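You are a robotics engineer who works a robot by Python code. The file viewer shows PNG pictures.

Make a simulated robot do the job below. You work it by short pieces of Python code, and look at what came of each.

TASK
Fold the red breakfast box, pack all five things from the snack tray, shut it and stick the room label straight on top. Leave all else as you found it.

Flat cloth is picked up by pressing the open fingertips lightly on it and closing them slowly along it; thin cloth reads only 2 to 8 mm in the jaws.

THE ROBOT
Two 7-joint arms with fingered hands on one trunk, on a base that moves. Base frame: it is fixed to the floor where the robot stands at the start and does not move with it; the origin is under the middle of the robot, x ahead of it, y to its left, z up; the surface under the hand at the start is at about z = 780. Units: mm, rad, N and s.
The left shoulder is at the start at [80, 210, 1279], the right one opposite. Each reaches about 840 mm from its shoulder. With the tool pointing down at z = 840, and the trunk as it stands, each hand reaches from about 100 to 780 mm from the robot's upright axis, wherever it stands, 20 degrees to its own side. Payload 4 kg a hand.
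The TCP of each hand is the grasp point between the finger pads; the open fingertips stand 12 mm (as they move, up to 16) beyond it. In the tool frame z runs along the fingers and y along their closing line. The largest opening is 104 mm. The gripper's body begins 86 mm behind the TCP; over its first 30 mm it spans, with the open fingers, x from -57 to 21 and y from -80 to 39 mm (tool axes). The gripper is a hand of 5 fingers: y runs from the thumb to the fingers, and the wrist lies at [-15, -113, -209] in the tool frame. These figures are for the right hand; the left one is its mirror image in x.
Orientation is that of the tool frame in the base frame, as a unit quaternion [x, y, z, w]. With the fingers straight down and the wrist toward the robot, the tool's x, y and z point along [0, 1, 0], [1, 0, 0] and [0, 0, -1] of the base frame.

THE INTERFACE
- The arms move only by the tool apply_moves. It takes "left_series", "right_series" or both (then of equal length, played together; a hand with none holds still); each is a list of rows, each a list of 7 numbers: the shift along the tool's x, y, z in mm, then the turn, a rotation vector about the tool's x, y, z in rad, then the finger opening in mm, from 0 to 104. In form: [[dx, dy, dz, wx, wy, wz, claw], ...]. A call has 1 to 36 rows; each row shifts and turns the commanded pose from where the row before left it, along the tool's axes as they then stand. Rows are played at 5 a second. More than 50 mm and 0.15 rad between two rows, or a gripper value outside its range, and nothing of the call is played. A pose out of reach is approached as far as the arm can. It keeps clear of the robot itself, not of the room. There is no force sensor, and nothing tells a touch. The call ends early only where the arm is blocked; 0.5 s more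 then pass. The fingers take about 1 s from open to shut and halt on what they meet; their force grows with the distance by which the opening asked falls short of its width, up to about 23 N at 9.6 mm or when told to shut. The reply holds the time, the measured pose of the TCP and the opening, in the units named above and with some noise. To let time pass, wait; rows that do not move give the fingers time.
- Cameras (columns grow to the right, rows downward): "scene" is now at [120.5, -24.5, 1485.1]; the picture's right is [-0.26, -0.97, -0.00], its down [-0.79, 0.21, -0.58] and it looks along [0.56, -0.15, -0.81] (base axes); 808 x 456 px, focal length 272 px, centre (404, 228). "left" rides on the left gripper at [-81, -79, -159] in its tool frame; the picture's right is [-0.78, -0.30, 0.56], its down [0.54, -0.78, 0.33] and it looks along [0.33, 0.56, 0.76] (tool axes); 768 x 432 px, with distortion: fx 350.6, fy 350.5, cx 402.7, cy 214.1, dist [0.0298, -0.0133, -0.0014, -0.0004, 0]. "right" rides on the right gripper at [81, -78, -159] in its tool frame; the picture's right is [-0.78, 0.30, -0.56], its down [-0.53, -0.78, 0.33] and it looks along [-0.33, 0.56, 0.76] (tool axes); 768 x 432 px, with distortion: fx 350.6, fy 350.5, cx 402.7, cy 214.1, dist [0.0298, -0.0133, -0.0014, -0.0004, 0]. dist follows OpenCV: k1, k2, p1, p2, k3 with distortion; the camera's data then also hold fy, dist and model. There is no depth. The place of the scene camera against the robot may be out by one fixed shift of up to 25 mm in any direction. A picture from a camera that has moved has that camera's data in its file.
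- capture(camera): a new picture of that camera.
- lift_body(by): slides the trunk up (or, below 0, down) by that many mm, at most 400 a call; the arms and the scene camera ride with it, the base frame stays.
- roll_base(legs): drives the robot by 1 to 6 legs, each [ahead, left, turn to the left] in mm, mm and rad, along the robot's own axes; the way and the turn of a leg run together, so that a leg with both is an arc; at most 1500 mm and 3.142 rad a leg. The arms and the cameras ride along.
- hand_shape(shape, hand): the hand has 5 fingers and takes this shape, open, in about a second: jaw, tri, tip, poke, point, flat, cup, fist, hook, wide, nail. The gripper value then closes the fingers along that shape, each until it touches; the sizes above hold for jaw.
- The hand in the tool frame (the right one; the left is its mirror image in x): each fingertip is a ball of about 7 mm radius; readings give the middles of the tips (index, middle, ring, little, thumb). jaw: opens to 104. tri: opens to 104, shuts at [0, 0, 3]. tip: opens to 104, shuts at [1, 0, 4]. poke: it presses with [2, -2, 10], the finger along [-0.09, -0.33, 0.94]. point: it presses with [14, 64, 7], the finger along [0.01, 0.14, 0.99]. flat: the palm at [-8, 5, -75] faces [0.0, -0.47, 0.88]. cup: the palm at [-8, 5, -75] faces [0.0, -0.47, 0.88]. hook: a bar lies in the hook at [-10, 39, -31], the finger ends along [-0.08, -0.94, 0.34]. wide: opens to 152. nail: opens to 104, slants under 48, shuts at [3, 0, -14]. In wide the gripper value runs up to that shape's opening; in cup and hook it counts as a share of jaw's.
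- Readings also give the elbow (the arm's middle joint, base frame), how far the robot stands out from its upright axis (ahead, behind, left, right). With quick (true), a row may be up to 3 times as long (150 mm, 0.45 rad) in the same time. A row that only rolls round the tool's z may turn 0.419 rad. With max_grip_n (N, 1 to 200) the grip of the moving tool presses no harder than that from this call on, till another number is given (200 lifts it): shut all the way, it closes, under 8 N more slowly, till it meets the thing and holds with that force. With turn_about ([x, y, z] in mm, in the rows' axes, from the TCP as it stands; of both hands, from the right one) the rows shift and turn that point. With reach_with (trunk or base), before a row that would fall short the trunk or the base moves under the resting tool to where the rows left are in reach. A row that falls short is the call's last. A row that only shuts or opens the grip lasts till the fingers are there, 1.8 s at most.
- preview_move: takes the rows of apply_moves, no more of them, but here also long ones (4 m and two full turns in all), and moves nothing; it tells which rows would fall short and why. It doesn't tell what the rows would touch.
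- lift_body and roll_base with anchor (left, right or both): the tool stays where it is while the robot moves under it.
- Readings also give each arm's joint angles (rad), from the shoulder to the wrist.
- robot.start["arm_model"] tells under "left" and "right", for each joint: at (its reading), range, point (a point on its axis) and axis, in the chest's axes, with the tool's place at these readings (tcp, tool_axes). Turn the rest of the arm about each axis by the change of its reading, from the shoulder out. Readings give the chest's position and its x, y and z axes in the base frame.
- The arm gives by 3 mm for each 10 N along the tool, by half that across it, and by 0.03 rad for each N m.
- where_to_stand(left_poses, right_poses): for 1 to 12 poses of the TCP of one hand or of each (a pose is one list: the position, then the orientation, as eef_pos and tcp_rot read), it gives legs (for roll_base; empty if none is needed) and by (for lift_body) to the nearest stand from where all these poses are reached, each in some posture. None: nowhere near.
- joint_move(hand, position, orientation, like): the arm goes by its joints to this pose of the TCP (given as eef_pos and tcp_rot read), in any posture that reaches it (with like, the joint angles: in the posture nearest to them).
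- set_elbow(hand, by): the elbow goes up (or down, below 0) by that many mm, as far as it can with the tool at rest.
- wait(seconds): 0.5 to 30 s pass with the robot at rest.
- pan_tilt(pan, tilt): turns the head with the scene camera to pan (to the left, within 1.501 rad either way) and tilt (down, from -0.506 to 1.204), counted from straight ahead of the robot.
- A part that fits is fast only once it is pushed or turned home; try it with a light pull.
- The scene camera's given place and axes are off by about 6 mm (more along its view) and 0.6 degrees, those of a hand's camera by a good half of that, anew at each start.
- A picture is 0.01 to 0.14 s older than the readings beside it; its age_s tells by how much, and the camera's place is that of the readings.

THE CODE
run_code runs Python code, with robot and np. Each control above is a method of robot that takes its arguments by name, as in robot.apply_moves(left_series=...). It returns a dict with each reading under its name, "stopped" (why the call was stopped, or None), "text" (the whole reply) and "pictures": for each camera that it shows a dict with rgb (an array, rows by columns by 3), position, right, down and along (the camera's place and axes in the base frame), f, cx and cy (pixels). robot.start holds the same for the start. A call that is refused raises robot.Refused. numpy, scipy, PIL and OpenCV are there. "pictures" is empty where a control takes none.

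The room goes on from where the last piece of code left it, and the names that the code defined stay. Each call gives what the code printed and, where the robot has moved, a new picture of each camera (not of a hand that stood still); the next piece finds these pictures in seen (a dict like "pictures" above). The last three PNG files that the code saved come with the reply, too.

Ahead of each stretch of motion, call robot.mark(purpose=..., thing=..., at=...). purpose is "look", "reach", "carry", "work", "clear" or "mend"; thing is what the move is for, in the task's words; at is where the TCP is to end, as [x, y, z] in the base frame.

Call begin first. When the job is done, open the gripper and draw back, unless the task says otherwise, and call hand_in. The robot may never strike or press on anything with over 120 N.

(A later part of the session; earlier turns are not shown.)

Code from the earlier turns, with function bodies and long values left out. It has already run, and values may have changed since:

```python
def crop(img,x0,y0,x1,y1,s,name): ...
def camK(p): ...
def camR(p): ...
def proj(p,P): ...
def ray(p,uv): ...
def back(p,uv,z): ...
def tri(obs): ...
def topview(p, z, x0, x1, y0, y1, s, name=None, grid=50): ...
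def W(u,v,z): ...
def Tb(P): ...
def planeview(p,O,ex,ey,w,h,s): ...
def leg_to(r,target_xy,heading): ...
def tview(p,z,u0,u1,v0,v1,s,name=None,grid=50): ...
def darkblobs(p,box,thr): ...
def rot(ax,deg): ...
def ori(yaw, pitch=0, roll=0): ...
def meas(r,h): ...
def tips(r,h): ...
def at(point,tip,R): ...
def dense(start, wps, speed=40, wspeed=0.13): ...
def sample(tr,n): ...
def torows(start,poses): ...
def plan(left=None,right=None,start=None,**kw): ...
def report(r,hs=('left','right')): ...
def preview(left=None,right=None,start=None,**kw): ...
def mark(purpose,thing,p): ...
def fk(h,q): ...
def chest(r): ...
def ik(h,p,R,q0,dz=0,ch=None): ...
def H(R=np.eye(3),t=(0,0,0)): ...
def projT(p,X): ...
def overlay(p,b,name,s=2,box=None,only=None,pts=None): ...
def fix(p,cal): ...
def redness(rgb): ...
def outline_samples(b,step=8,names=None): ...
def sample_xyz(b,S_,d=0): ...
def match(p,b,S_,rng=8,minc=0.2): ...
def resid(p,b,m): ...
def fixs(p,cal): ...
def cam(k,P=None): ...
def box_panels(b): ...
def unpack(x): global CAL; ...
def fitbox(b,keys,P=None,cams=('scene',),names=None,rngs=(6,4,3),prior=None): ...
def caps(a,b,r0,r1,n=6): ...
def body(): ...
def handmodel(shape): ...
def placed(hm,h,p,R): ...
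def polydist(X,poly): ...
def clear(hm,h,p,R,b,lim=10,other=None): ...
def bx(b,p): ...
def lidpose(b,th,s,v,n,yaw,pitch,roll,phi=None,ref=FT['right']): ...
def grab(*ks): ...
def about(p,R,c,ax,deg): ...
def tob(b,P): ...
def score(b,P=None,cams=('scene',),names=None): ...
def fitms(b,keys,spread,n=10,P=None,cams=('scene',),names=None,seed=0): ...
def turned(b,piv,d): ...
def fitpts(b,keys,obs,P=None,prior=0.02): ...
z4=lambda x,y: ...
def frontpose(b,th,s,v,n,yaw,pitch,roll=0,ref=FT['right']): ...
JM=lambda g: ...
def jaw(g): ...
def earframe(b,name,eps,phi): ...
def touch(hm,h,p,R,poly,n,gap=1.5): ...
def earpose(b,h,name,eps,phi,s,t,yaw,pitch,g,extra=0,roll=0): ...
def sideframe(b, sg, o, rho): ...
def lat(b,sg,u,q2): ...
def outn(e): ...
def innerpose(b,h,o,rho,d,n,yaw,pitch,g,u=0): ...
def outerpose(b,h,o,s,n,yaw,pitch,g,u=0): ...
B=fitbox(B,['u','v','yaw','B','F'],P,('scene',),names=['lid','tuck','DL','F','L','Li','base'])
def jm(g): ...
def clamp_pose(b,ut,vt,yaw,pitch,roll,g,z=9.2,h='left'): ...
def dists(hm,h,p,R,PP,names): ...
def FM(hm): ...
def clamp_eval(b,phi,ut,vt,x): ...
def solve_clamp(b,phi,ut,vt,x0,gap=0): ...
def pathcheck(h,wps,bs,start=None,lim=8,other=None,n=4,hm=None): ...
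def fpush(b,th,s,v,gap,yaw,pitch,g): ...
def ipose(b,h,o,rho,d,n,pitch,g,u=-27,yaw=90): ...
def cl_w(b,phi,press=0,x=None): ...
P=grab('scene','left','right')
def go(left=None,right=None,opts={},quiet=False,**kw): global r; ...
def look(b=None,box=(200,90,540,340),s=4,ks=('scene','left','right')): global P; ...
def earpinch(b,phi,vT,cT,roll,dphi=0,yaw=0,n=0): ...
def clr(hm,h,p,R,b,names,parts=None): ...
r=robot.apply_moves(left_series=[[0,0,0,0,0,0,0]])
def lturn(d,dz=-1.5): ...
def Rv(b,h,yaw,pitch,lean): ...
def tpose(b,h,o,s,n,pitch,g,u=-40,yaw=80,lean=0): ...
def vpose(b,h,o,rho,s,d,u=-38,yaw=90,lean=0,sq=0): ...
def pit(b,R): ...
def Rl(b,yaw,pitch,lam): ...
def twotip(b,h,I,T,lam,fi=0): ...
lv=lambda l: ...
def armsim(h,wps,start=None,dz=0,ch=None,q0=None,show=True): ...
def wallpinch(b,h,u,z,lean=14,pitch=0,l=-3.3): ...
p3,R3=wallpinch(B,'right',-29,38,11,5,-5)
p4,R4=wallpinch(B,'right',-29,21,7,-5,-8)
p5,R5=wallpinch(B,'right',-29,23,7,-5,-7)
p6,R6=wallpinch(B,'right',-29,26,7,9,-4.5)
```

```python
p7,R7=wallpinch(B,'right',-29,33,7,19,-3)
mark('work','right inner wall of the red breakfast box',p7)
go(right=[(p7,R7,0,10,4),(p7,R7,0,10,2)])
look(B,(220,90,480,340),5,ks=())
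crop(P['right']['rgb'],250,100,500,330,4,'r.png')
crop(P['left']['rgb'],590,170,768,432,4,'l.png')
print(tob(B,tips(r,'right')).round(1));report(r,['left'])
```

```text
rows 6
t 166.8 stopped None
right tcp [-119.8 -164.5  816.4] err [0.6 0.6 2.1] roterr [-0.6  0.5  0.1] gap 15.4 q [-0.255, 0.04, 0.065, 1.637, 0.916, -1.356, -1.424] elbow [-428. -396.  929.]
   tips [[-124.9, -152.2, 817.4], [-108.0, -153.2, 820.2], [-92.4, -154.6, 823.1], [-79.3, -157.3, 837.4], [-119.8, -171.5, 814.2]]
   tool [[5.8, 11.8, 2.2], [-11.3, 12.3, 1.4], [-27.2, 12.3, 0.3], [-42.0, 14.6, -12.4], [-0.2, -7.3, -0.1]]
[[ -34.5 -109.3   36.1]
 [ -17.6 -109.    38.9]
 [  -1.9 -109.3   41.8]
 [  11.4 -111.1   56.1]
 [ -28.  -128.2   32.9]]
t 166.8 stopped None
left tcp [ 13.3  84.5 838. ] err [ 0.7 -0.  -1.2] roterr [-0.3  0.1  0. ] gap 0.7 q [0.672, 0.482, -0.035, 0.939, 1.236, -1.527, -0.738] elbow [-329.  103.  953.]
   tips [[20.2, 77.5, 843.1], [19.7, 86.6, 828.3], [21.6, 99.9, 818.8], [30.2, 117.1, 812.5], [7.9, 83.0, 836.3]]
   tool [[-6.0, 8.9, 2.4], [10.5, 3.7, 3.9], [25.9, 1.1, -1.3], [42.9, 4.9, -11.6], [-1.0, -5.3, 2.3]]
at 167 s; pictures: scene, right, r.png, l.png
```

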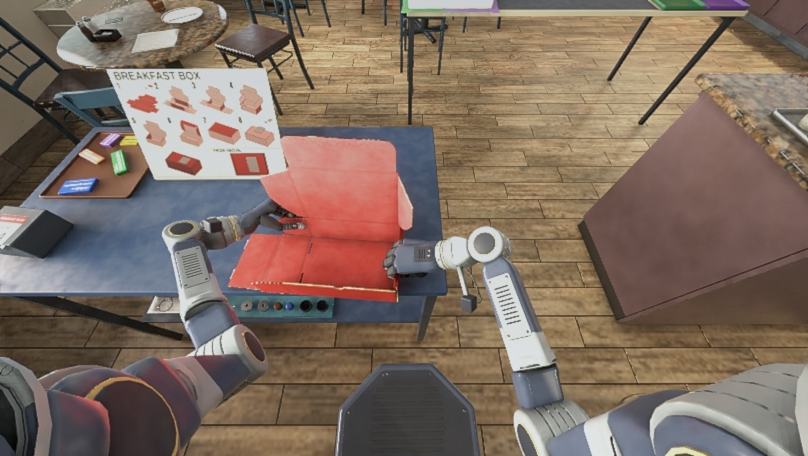

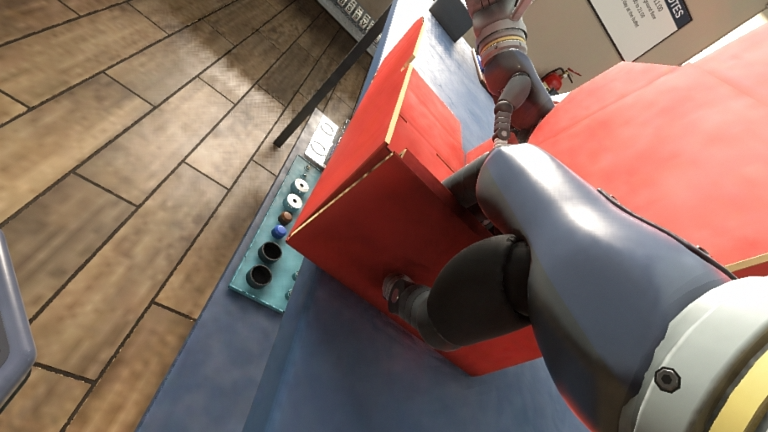

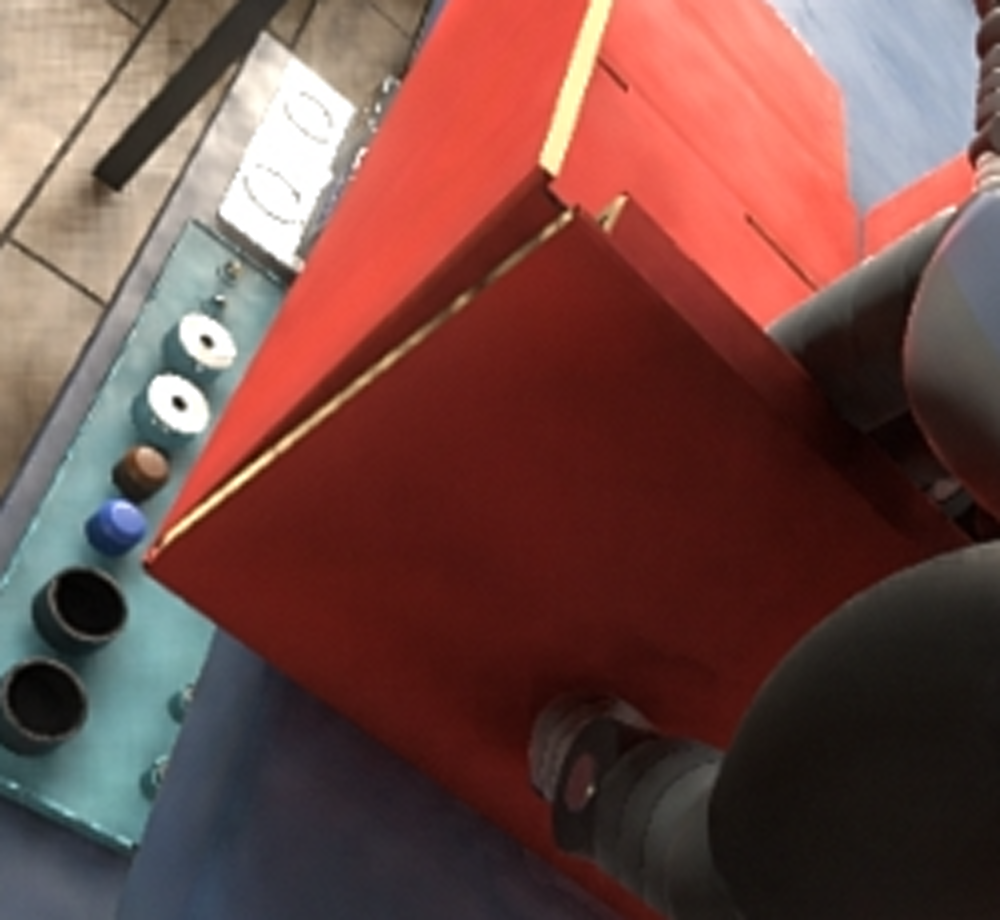

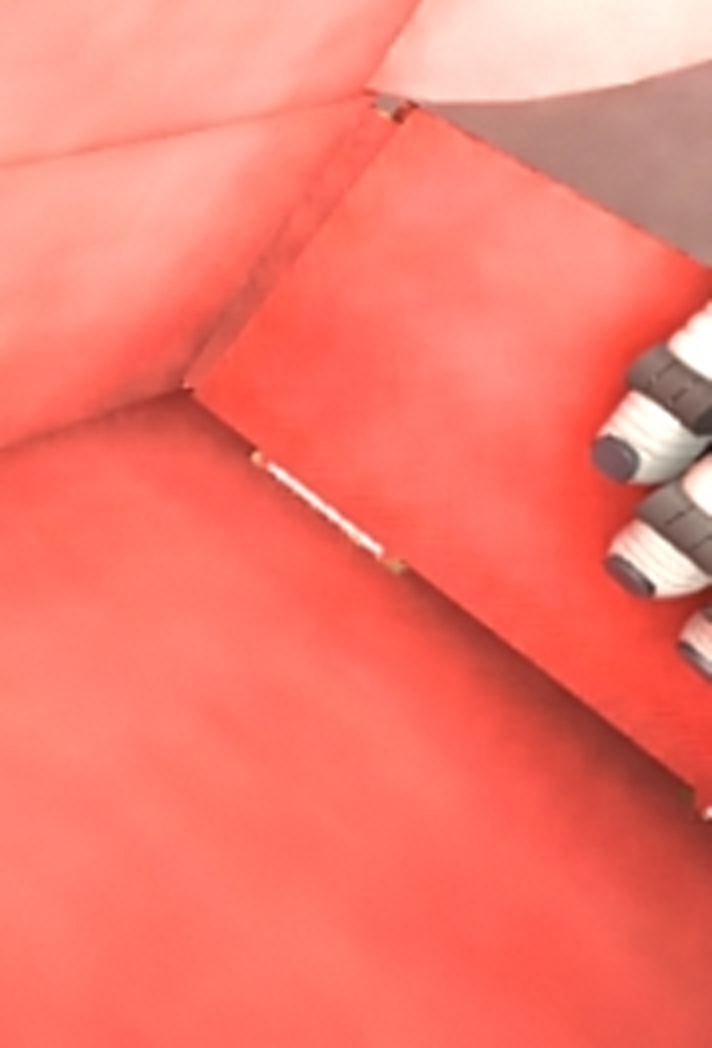

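```python
p8,R8=wallpinch(B,'right',-29,24,7,3,-4.5)
mark('work','right inner wall of the red breakfast box',p8)
go(right=[(p8,R8,0,10,4),(p8,R8,0,10,1)])
print(r['text'][:300])
look(B,(220,90,480,340),5,ks=())
crop(P['right']['rgb'],250,100,500,330,4,'r.png')
crop(P['left']['rgb'],590,170,768,432,4,'l.png')
print(tob(B,tips(r,'right')).round(1))
```

```text
rows 5
t 168.0 stopped None
right tcp [-120.6 -163.5  812.6] err [-0.4  0.   7.3] roterr [ 0.2 -0.3 -0.1] gap 15.0 q [-0.339, 0.103, -0.024, 1.695, 0.586, -1.386, -1.162] elbow [-413. -391.  929.]
   tips [[-125.3, -152.1, 810.2], [-108.6, -153.7, 814.0], [-93.2, -154.7, 817.5], [-80.5, -154.2, 832.2], [-121.2, -172.0, 811.4]]
   tool [[5.8, 10.9, 2.3], [-11.3, 10.7, 0.6], [-27.1, 11.0, -0.9], [-41.5, 13.1, -13.7], [0.1, -8.5, 0.7]]
time_s: 168.0
left_eef_pos: [524.7, -543.8, 837.9]
left_tcp_rot: [0.798, 0.4, -0.338, 0.301]
left_finger_gap: 0.7
left_shape: jaw
left_fingertips: [[-6.0, 8.9, 2.4], [10.5, 3.7, 3.9], [27.8, 2.7, -1.1], [42.9, 4.9, -11.6], [-1.0, -5.3, 2.3]]
left_joint angles: [0.672, 0.483, -0.035, 0.934, 1.237, -1
[[ -34.9 -109.3   28.9]
 [ -18.2 -109.6   32.7]
 [  -2.7 -109.5   36.2]
 [  10.  -108.1   50.9]
 [ -29.4 -128.8   30.1]]
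at 168 s; pictures: scene, right, r.png, l.png
```

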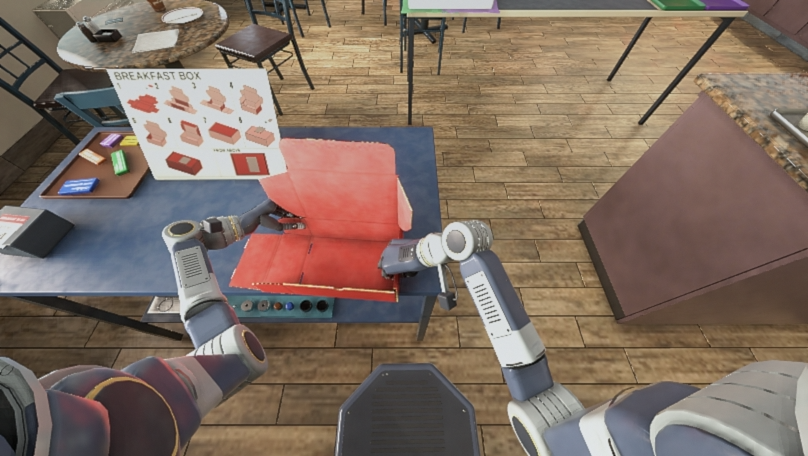

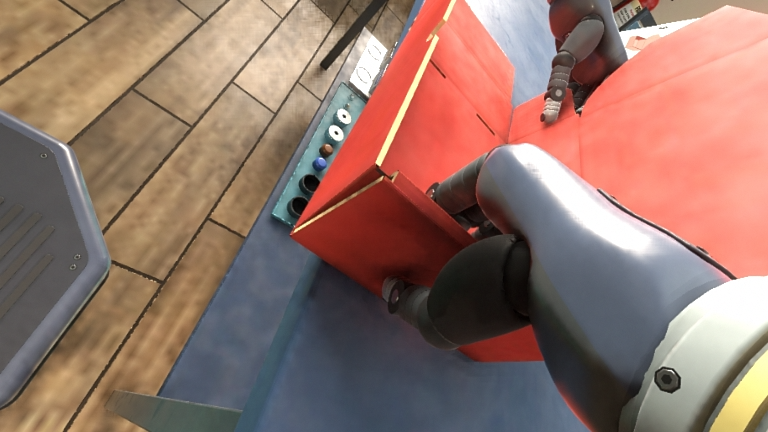

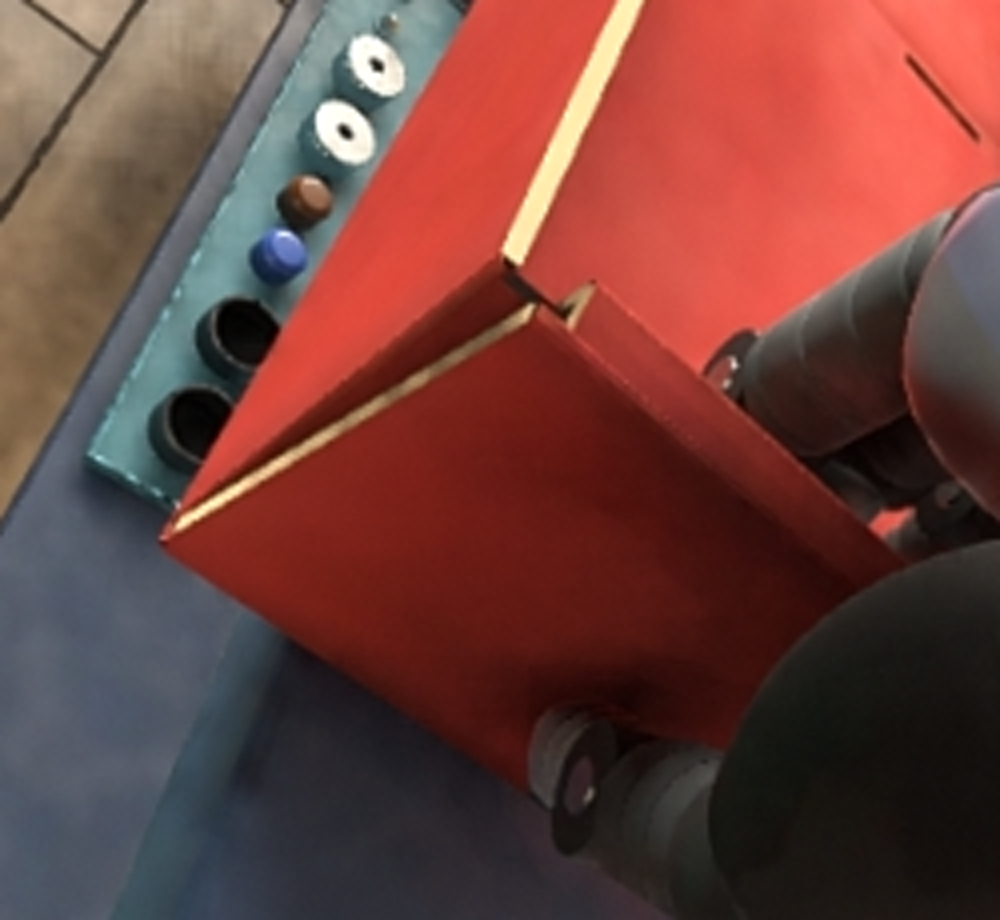

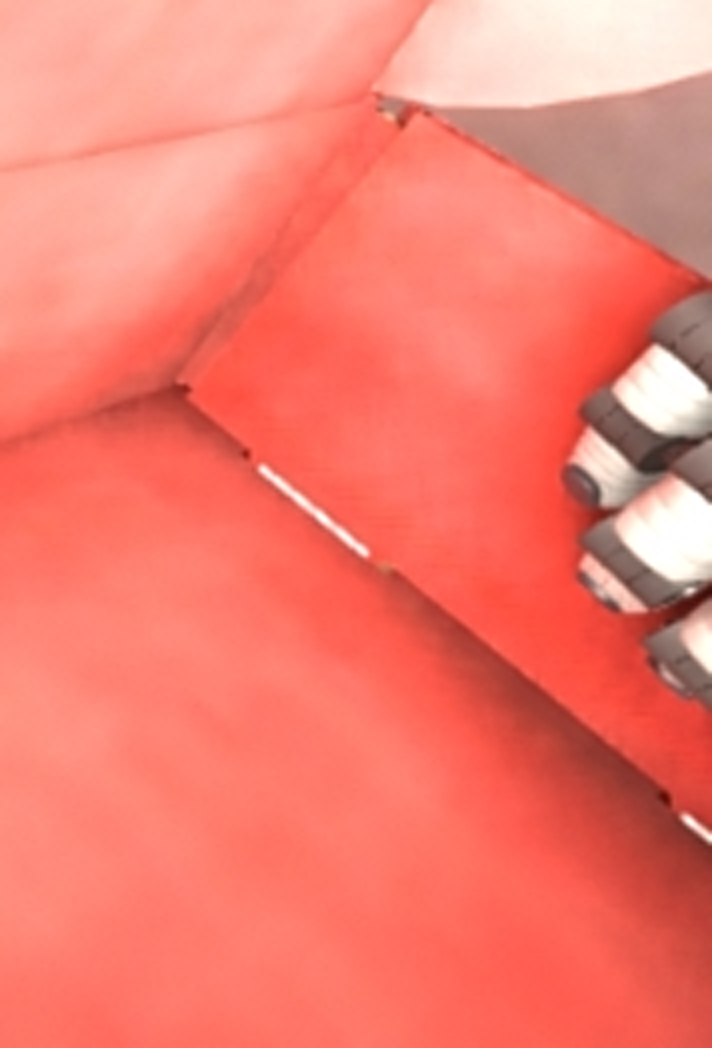

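```python
print(r['text'][-900:])
crop(P['left']['rgb'],630,255,720,335,13,'l.png')
crop(P['right']['rgb'],360,150,430,210,16,'r.png')
crop(P['left']['rgb'],670,180,740,240,16,'l2.png')
```

```text
, 8.9, 2.4], [10.5, 3.7, 3.9], [27.8, 2.7, -1.1], [42.9, 4.9, -11.6], [-1.0, -5.3, 2.3]]
left_joint angles: [0.672, 0.483, -0.035, 0.934, 1.237, -1.527, -0.742]
left_elbow: [210.7, -409.7, 954.2]
right_eef_pos: [313.4, -731.2, 812.6]
right_tcp_rot: [0.208, 0.976, 0.014, 0.068]
right_finger_gap: 15.0
right_shape: jaw
right_fingertips: [[5.8, 10.9, 2.3], [-11.3, 10.7, 0.6], [-27.1, 11.0, -0.9], [-41.5, 13.1, -13.7], [0.1, -8.5, 0.7]]
right_joint angles: [-0.339, 0.103, -0.024, 1.695, 0.586, -1.386, -1.162]
right_elbow: [-38.9, -845.3, 928.8]
right joints allow a turn about the tool's z of: [4.363, -2.967]
trunk travel left (down, up): [-604.0, 236.0]
robot x, y, heading: [-48.7, -623.3, -0.348]
stands out: [565.0, 270.0, 522.0, 291.0]
chest position: [-50.1, -621.4, 1228.3]
chest axes: [[0.9414, -0.3374, -0.0013], [0.3374, 0.9414, -0.0009], [0.0015, 0.0004, 1.0]]
head pan, tilt: [0.0, 1.0]
at 168 s; pictures: l.png, r.png, l2.png
```

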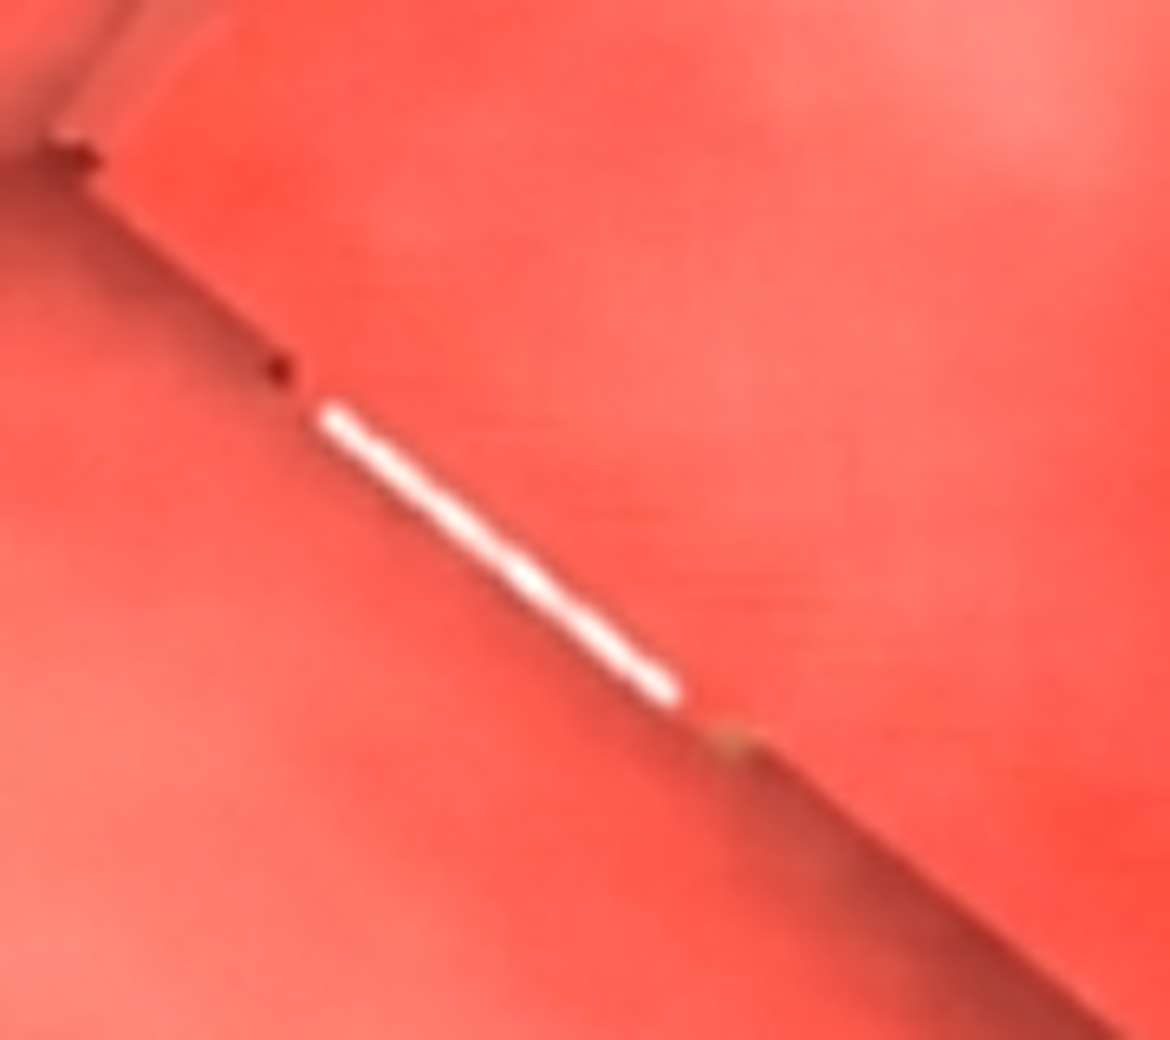

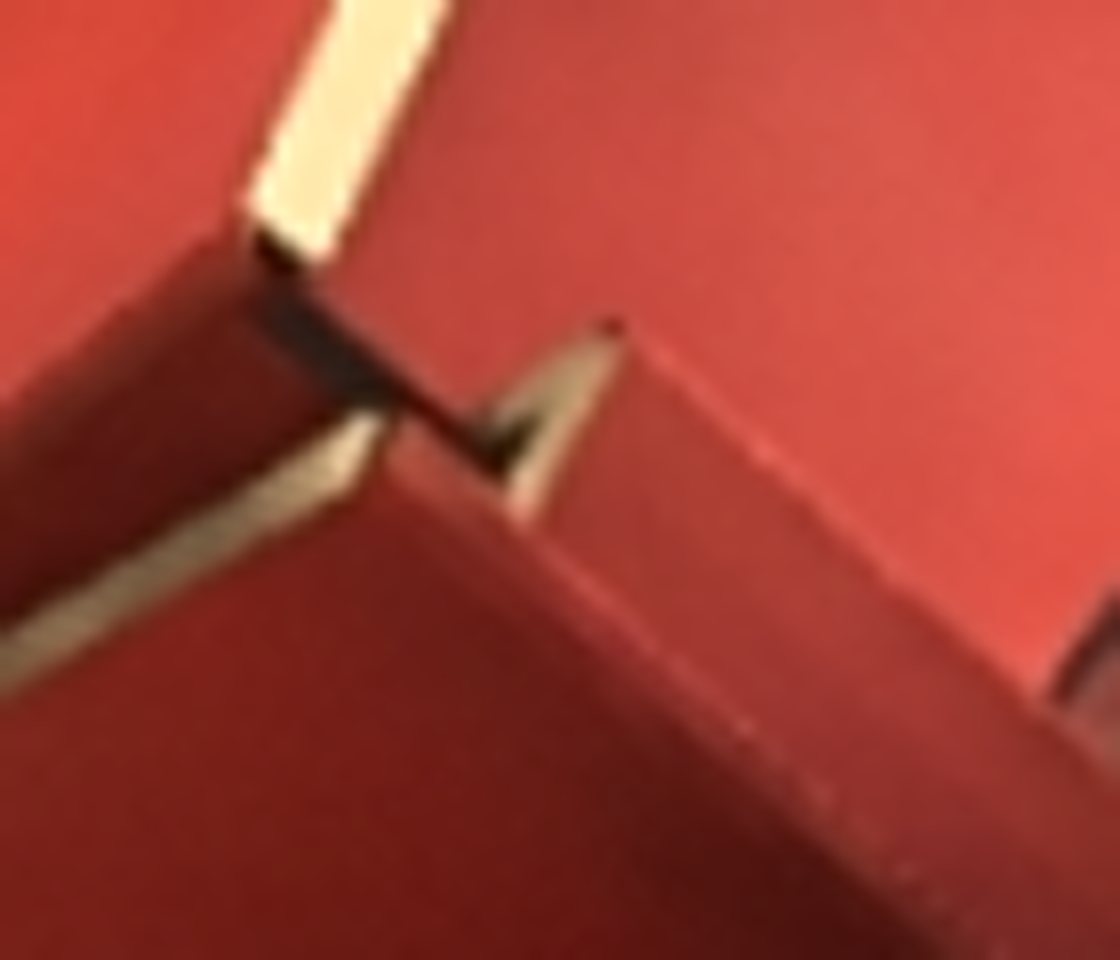

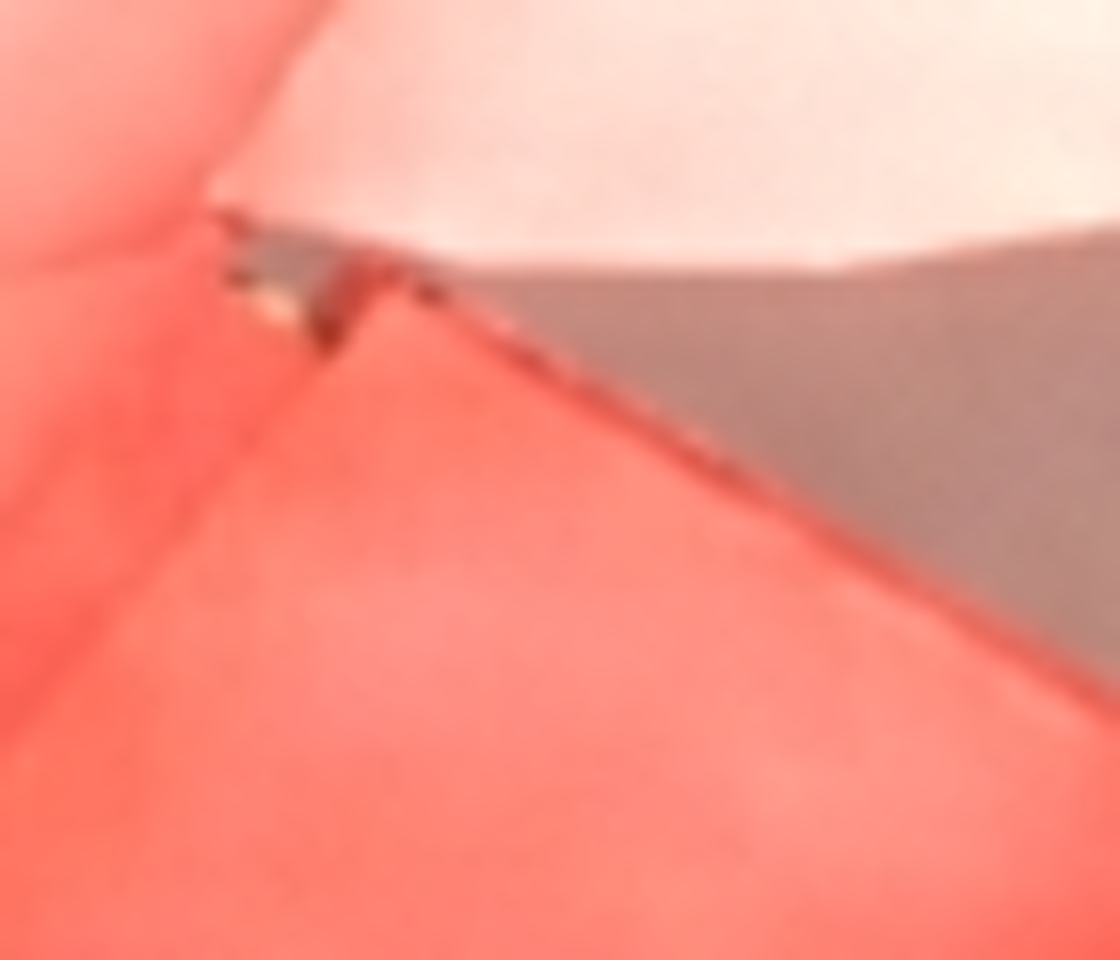

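```python
p9,R9=wallpinch(B,'right',-29,12,6,11,-4.5)
mark('work','right inner wall of the red breakfast box',p9)
go(right=[(p9,R9,0,10,5),(p9,R9,0,10,1)],opts=dict(max_grip_n=14))
look(B,(220,90,480,340),5,ks=())
crop(P['left']['rgb'],590,170,768,432,4,'l.png')
crop(P['left']['rgb'],630,255,720,335,10,'l2.png')
crop(P['right']['rgb'],250,70,550,330,4,'r.png')
print(tob(B,tips(r,'right')).round(1))
```

```text
rows 6
t 169.6 stopped None
right tcp [-118.  -163.7  802.2] err [ 2.2 -0.1  8.9] roterr [ 0.2 -0.3 -0.1] gap 16.3 q [-0.29, 0.065, 0.023, 1.634, 0.77, -1.332, -1.319] elbow [-419. -392.  928.]
   tips [[-123.1, -151.4, 801.9], [-107.5, -152.3, 803.2], [-90.6, -154.7, 809.3], [-76.7, -154.8, 820.3], [-117.7, -172.4, 799.4]]
   tool [[6.0, 11.7, 2.0], [-9.7, 11.9, 2.4], [-27.3, 11.6, -1.9], [-42.3, 14.3, -11.0], [-0.7, -9.1, 1.1]]
[[-3.280e+01 -1.084e+02  2.060e+01]
 [-1.710e+01 -1.081e+02  2.190e+01]
 [-1.000e-01 -1.093e+02  2.800e+01]
 [ 1.380e+01 -1.084e+02  3.900e+01]
 [-2.580e+01 -1.290e+02  1.810e+01]]
at 170 s; pictures: scene, right, l.png, l2.png, r.png
```

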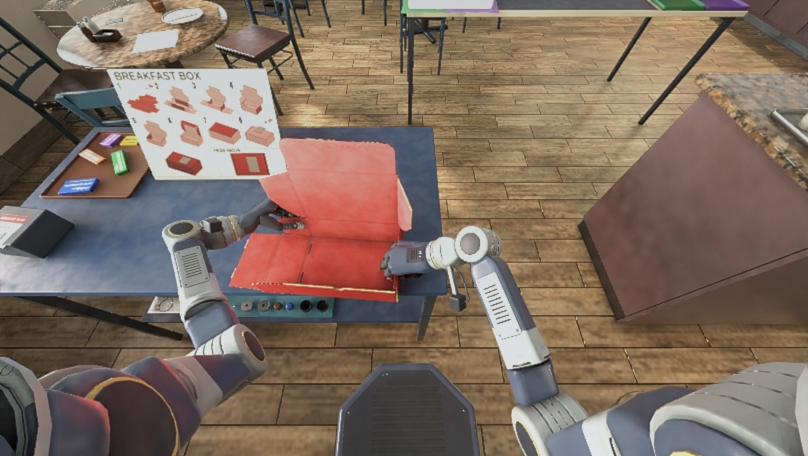

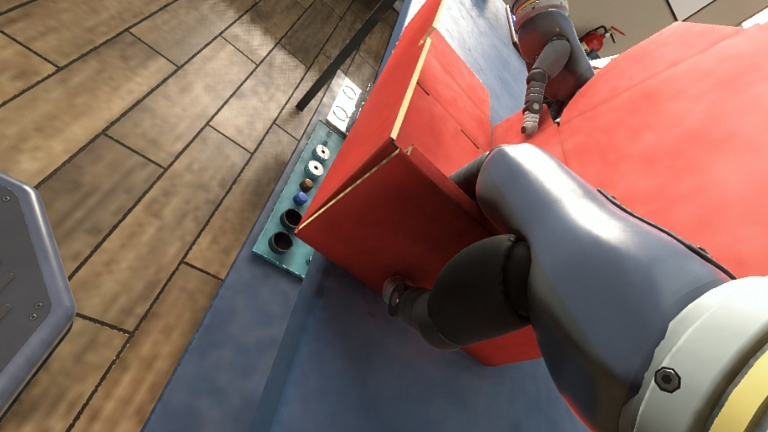

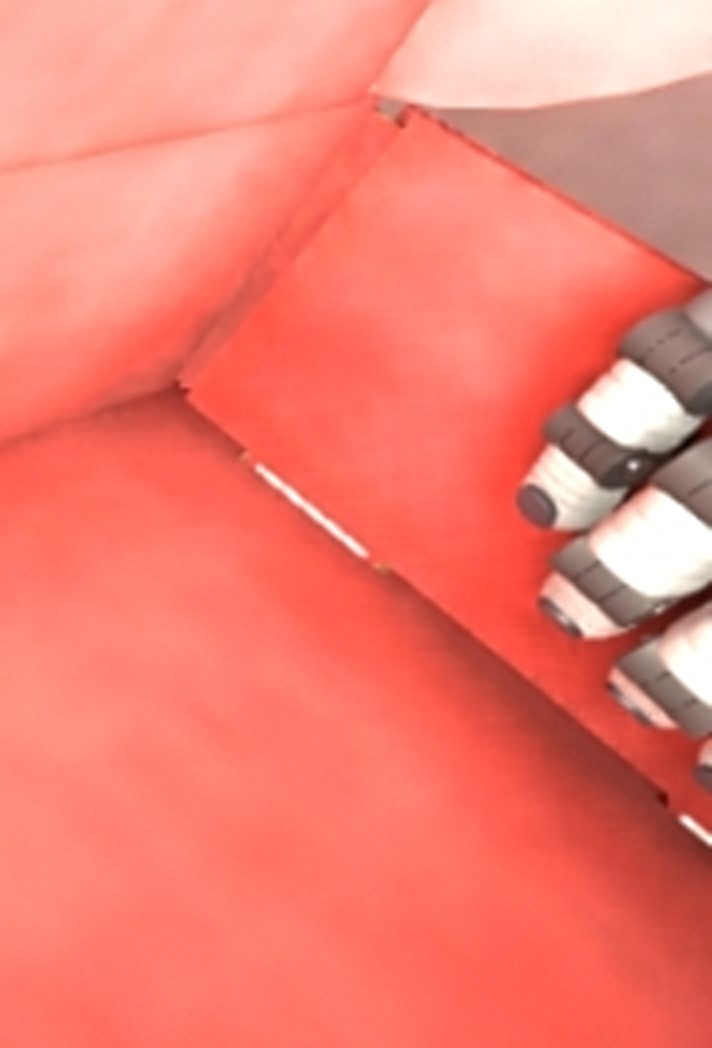

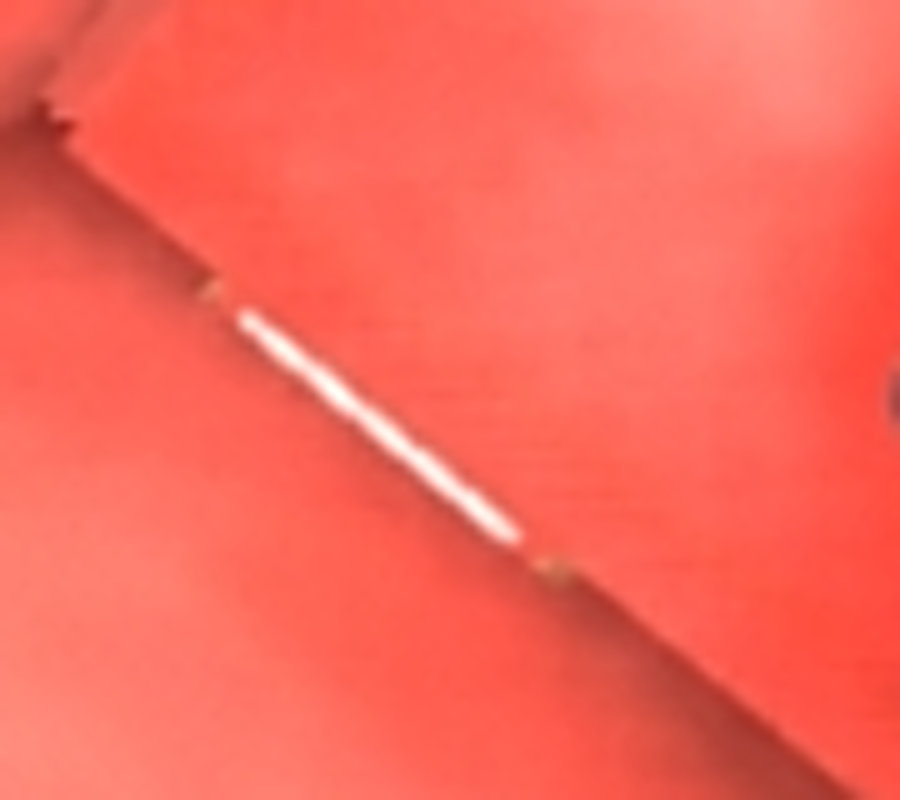

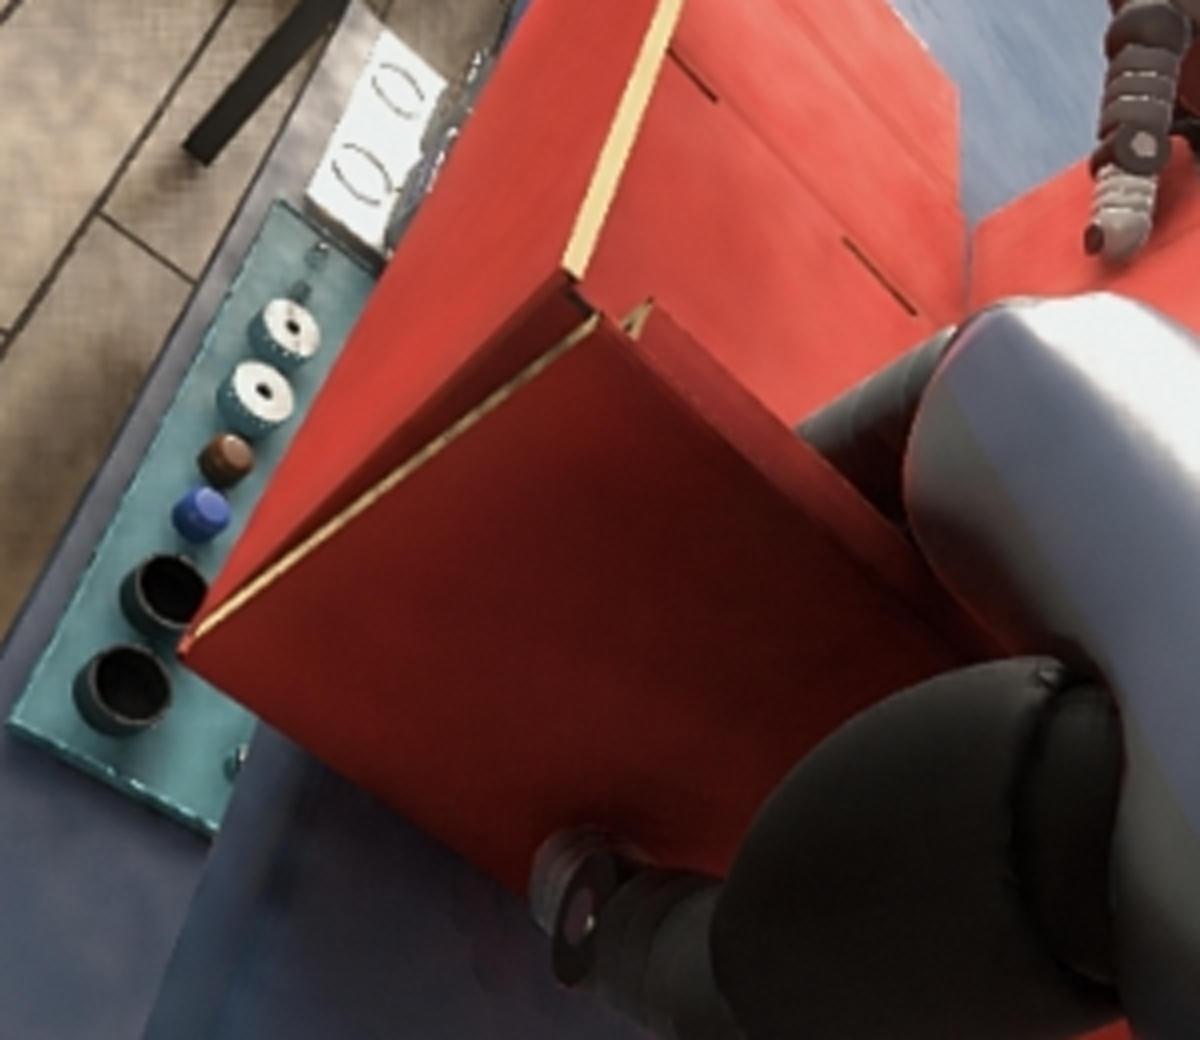

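```python
p10,R10=wallpinch(B,'right',-29,2,6,13,-4.5)
mark('work','right inner wall of the red breakfast box',p10)
go(right=[(p10,R10,0,10,3),(p10,R10,0,10,1)])
look(B,(220,90,480,340),5,ks=())
crop(P['left']['rgb'],590,170,768,432,4,'l.png')
crop(P['left']['rgb'],630,255,720,335,10,'l2.png')
crop(P['right']['rgb'],250,70,550,330,4,'r.png')
print(tob(B,tips(r,'right')).round(1).tolist())
```

```text
rows 4
t 170.7 stopped None
right tcp [-117.5 -163.   794.6] err [ 2.7  0.5 11.3] roterr [-0.4 -0.7 -0.1] gap 13.9 q [-0.283, 0.056, 0.028, 1.602, 0.806, -1.306, -1.372] elbow [-425. -397.  929.]
   tips [[-124.2, -151.9, 793.9], [-106.0, -152.9, 796.2], [-90.3, -154.9, 799.7], [-76.4, -154.5, 813.3], [-117.2, -171.8, 790.5]]
   tool [[7.5, 10.4, 2.1], [-10.9, 10.8, 2.1], [-27.0, 10.3, 0.3], [-42.3, 14.3, -11.0], [-0.5, -9.4, 2.2]]
[[-33.8, -109.0, 12.6], [-15.5, -108.6, 14.9], [0.3, -109.5, 18.4], [14.1, -108.0, 32.0], [-25.3, -128.3, 9.2]]
at 171 s; pictures: scene, right, l.png, l2.png, r.png
```

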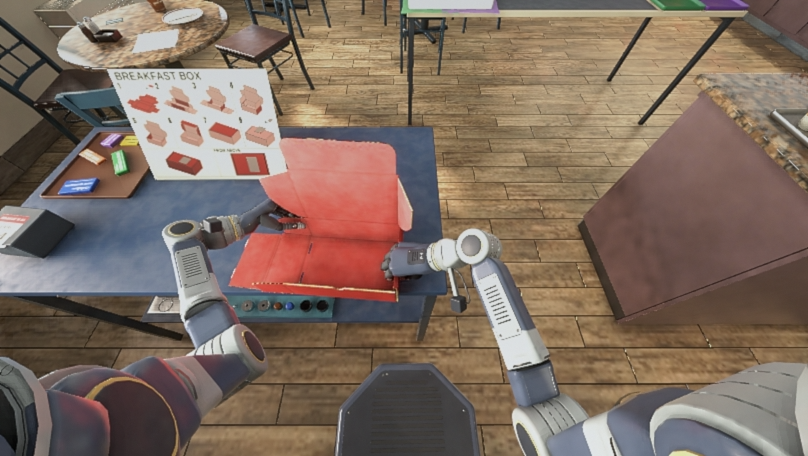

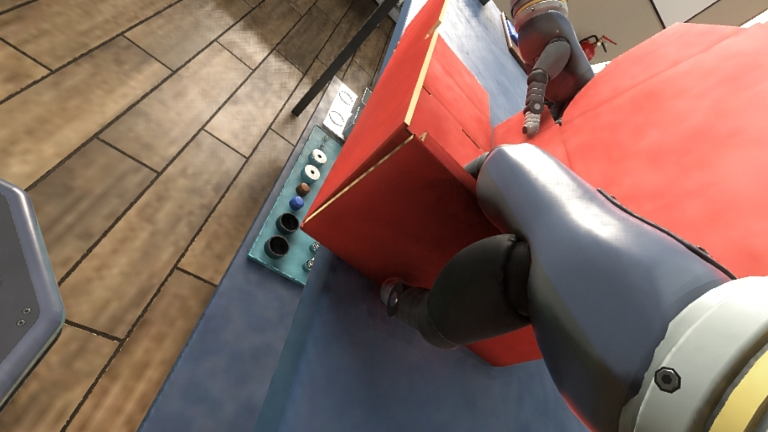

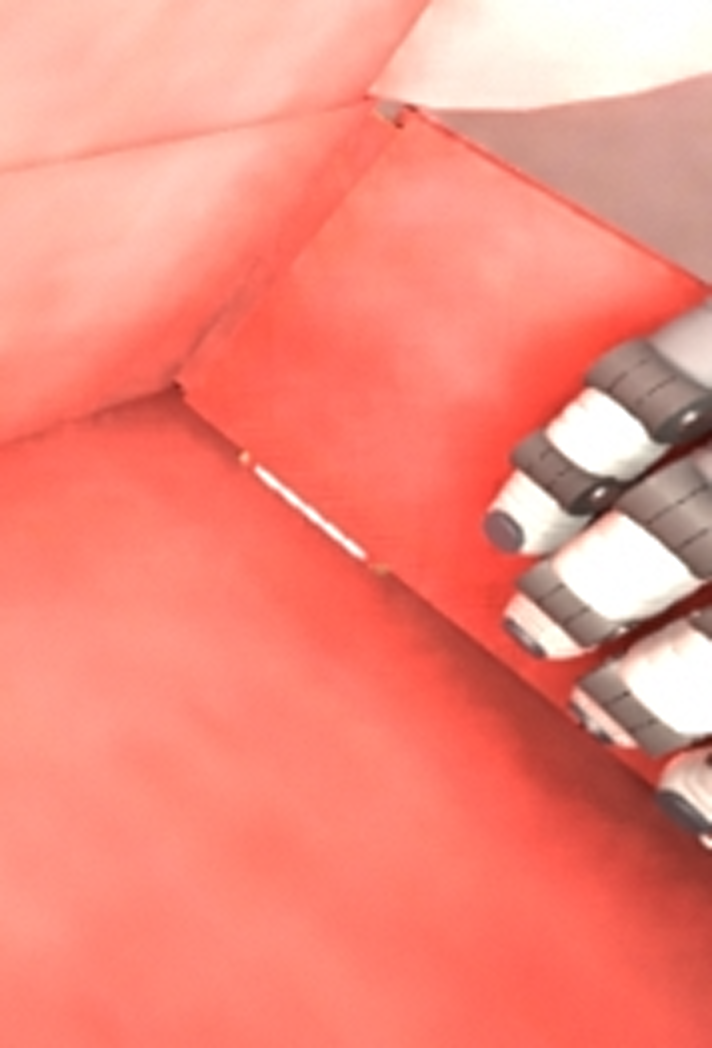

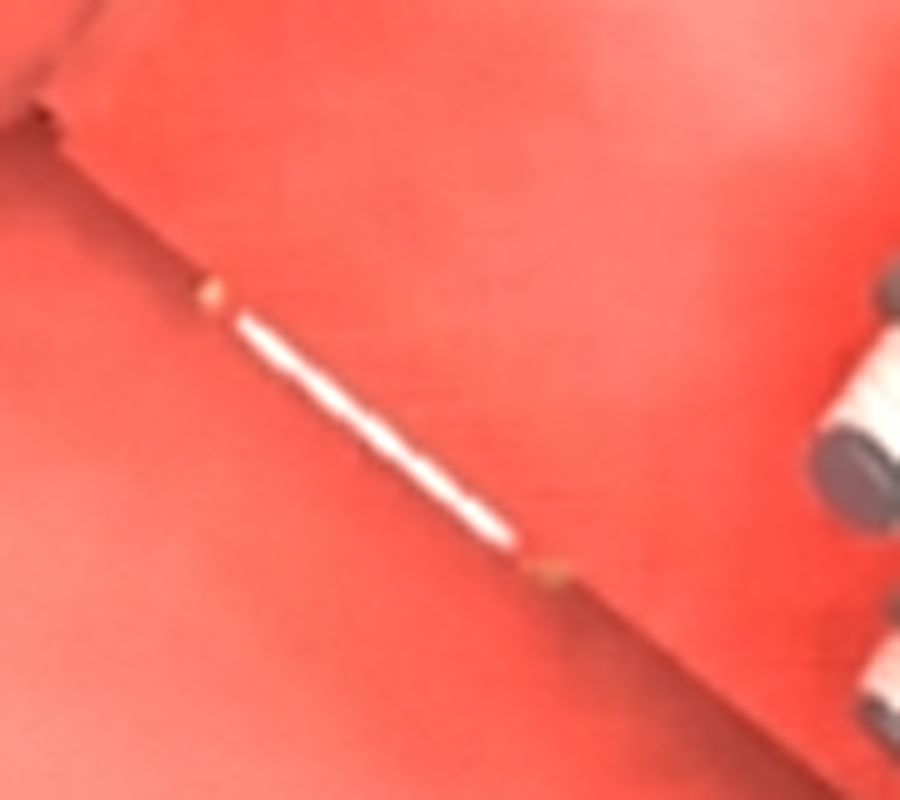

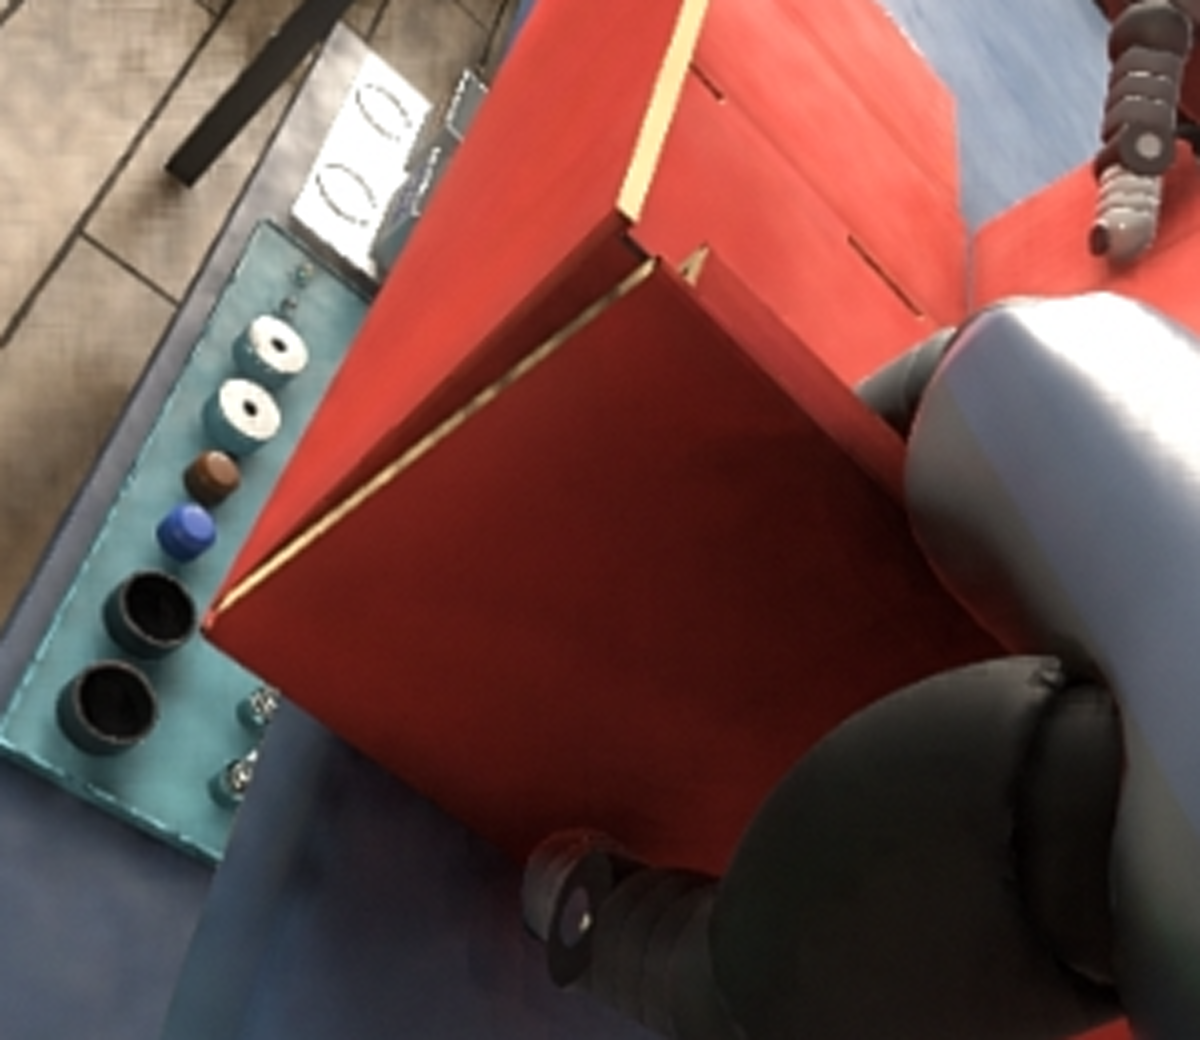

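```python
p11,R11=wallpinch(B,'right',-27,-4,13,13,-4.5)
mark('work','right inner wall of the red breakfast box',p11)
go(right=[(p11,R11,0,10,3),(p11,R11,0,10,1)])
look(B,(220,90,480,340),5,ks=())
crop(P['left']['rgb'],590,170,768,432,4,'l.png')
crop(P['left']['rgb'],630,255,720,335,10,'l2.png')
crop(P['right']['rgb'],250,70,550,330,4,'r.png')
print(tob(B,tips(r,'right')).round(1).tolist())
```

```text
rows 4
t 171.6 stopped None
right tcp [-115.  -163.3  792.2] err [ 3.3  0.4 14.9] roterr [-0.6  0.8  0.1] gap 15.4 q [-0.291, 0.009, 0.017, 1.639, 0.789, -1.227, -1.438] elbow [-436. -399.  930.]
   tips [[-120.2, -152.2, 791.1], [-103.6, -151.9, 795.0], [-87.8, -153.8, 801.9], [-75.0, -155.1, 815.4], [-115.7, -170.2, 789.4]]
   tool [[6.1, 10.5, 2.1], [-10.9, 12.0, 2.1], [-27.9, 11.9, -1.3], [-43.4, 13.7, -11.7], [0.8, -7.4, 1.1]]
[[-29.8, -109.0, 9.8], [-13.3, -107.4, 13.7], [2.6, -108.2, 20.6], [15.5, -108.6, 34.1], [-24.0, -126.6, 8.1]]
at 172 s; pictures: scene, right, l.png, l2.png, r.png
```

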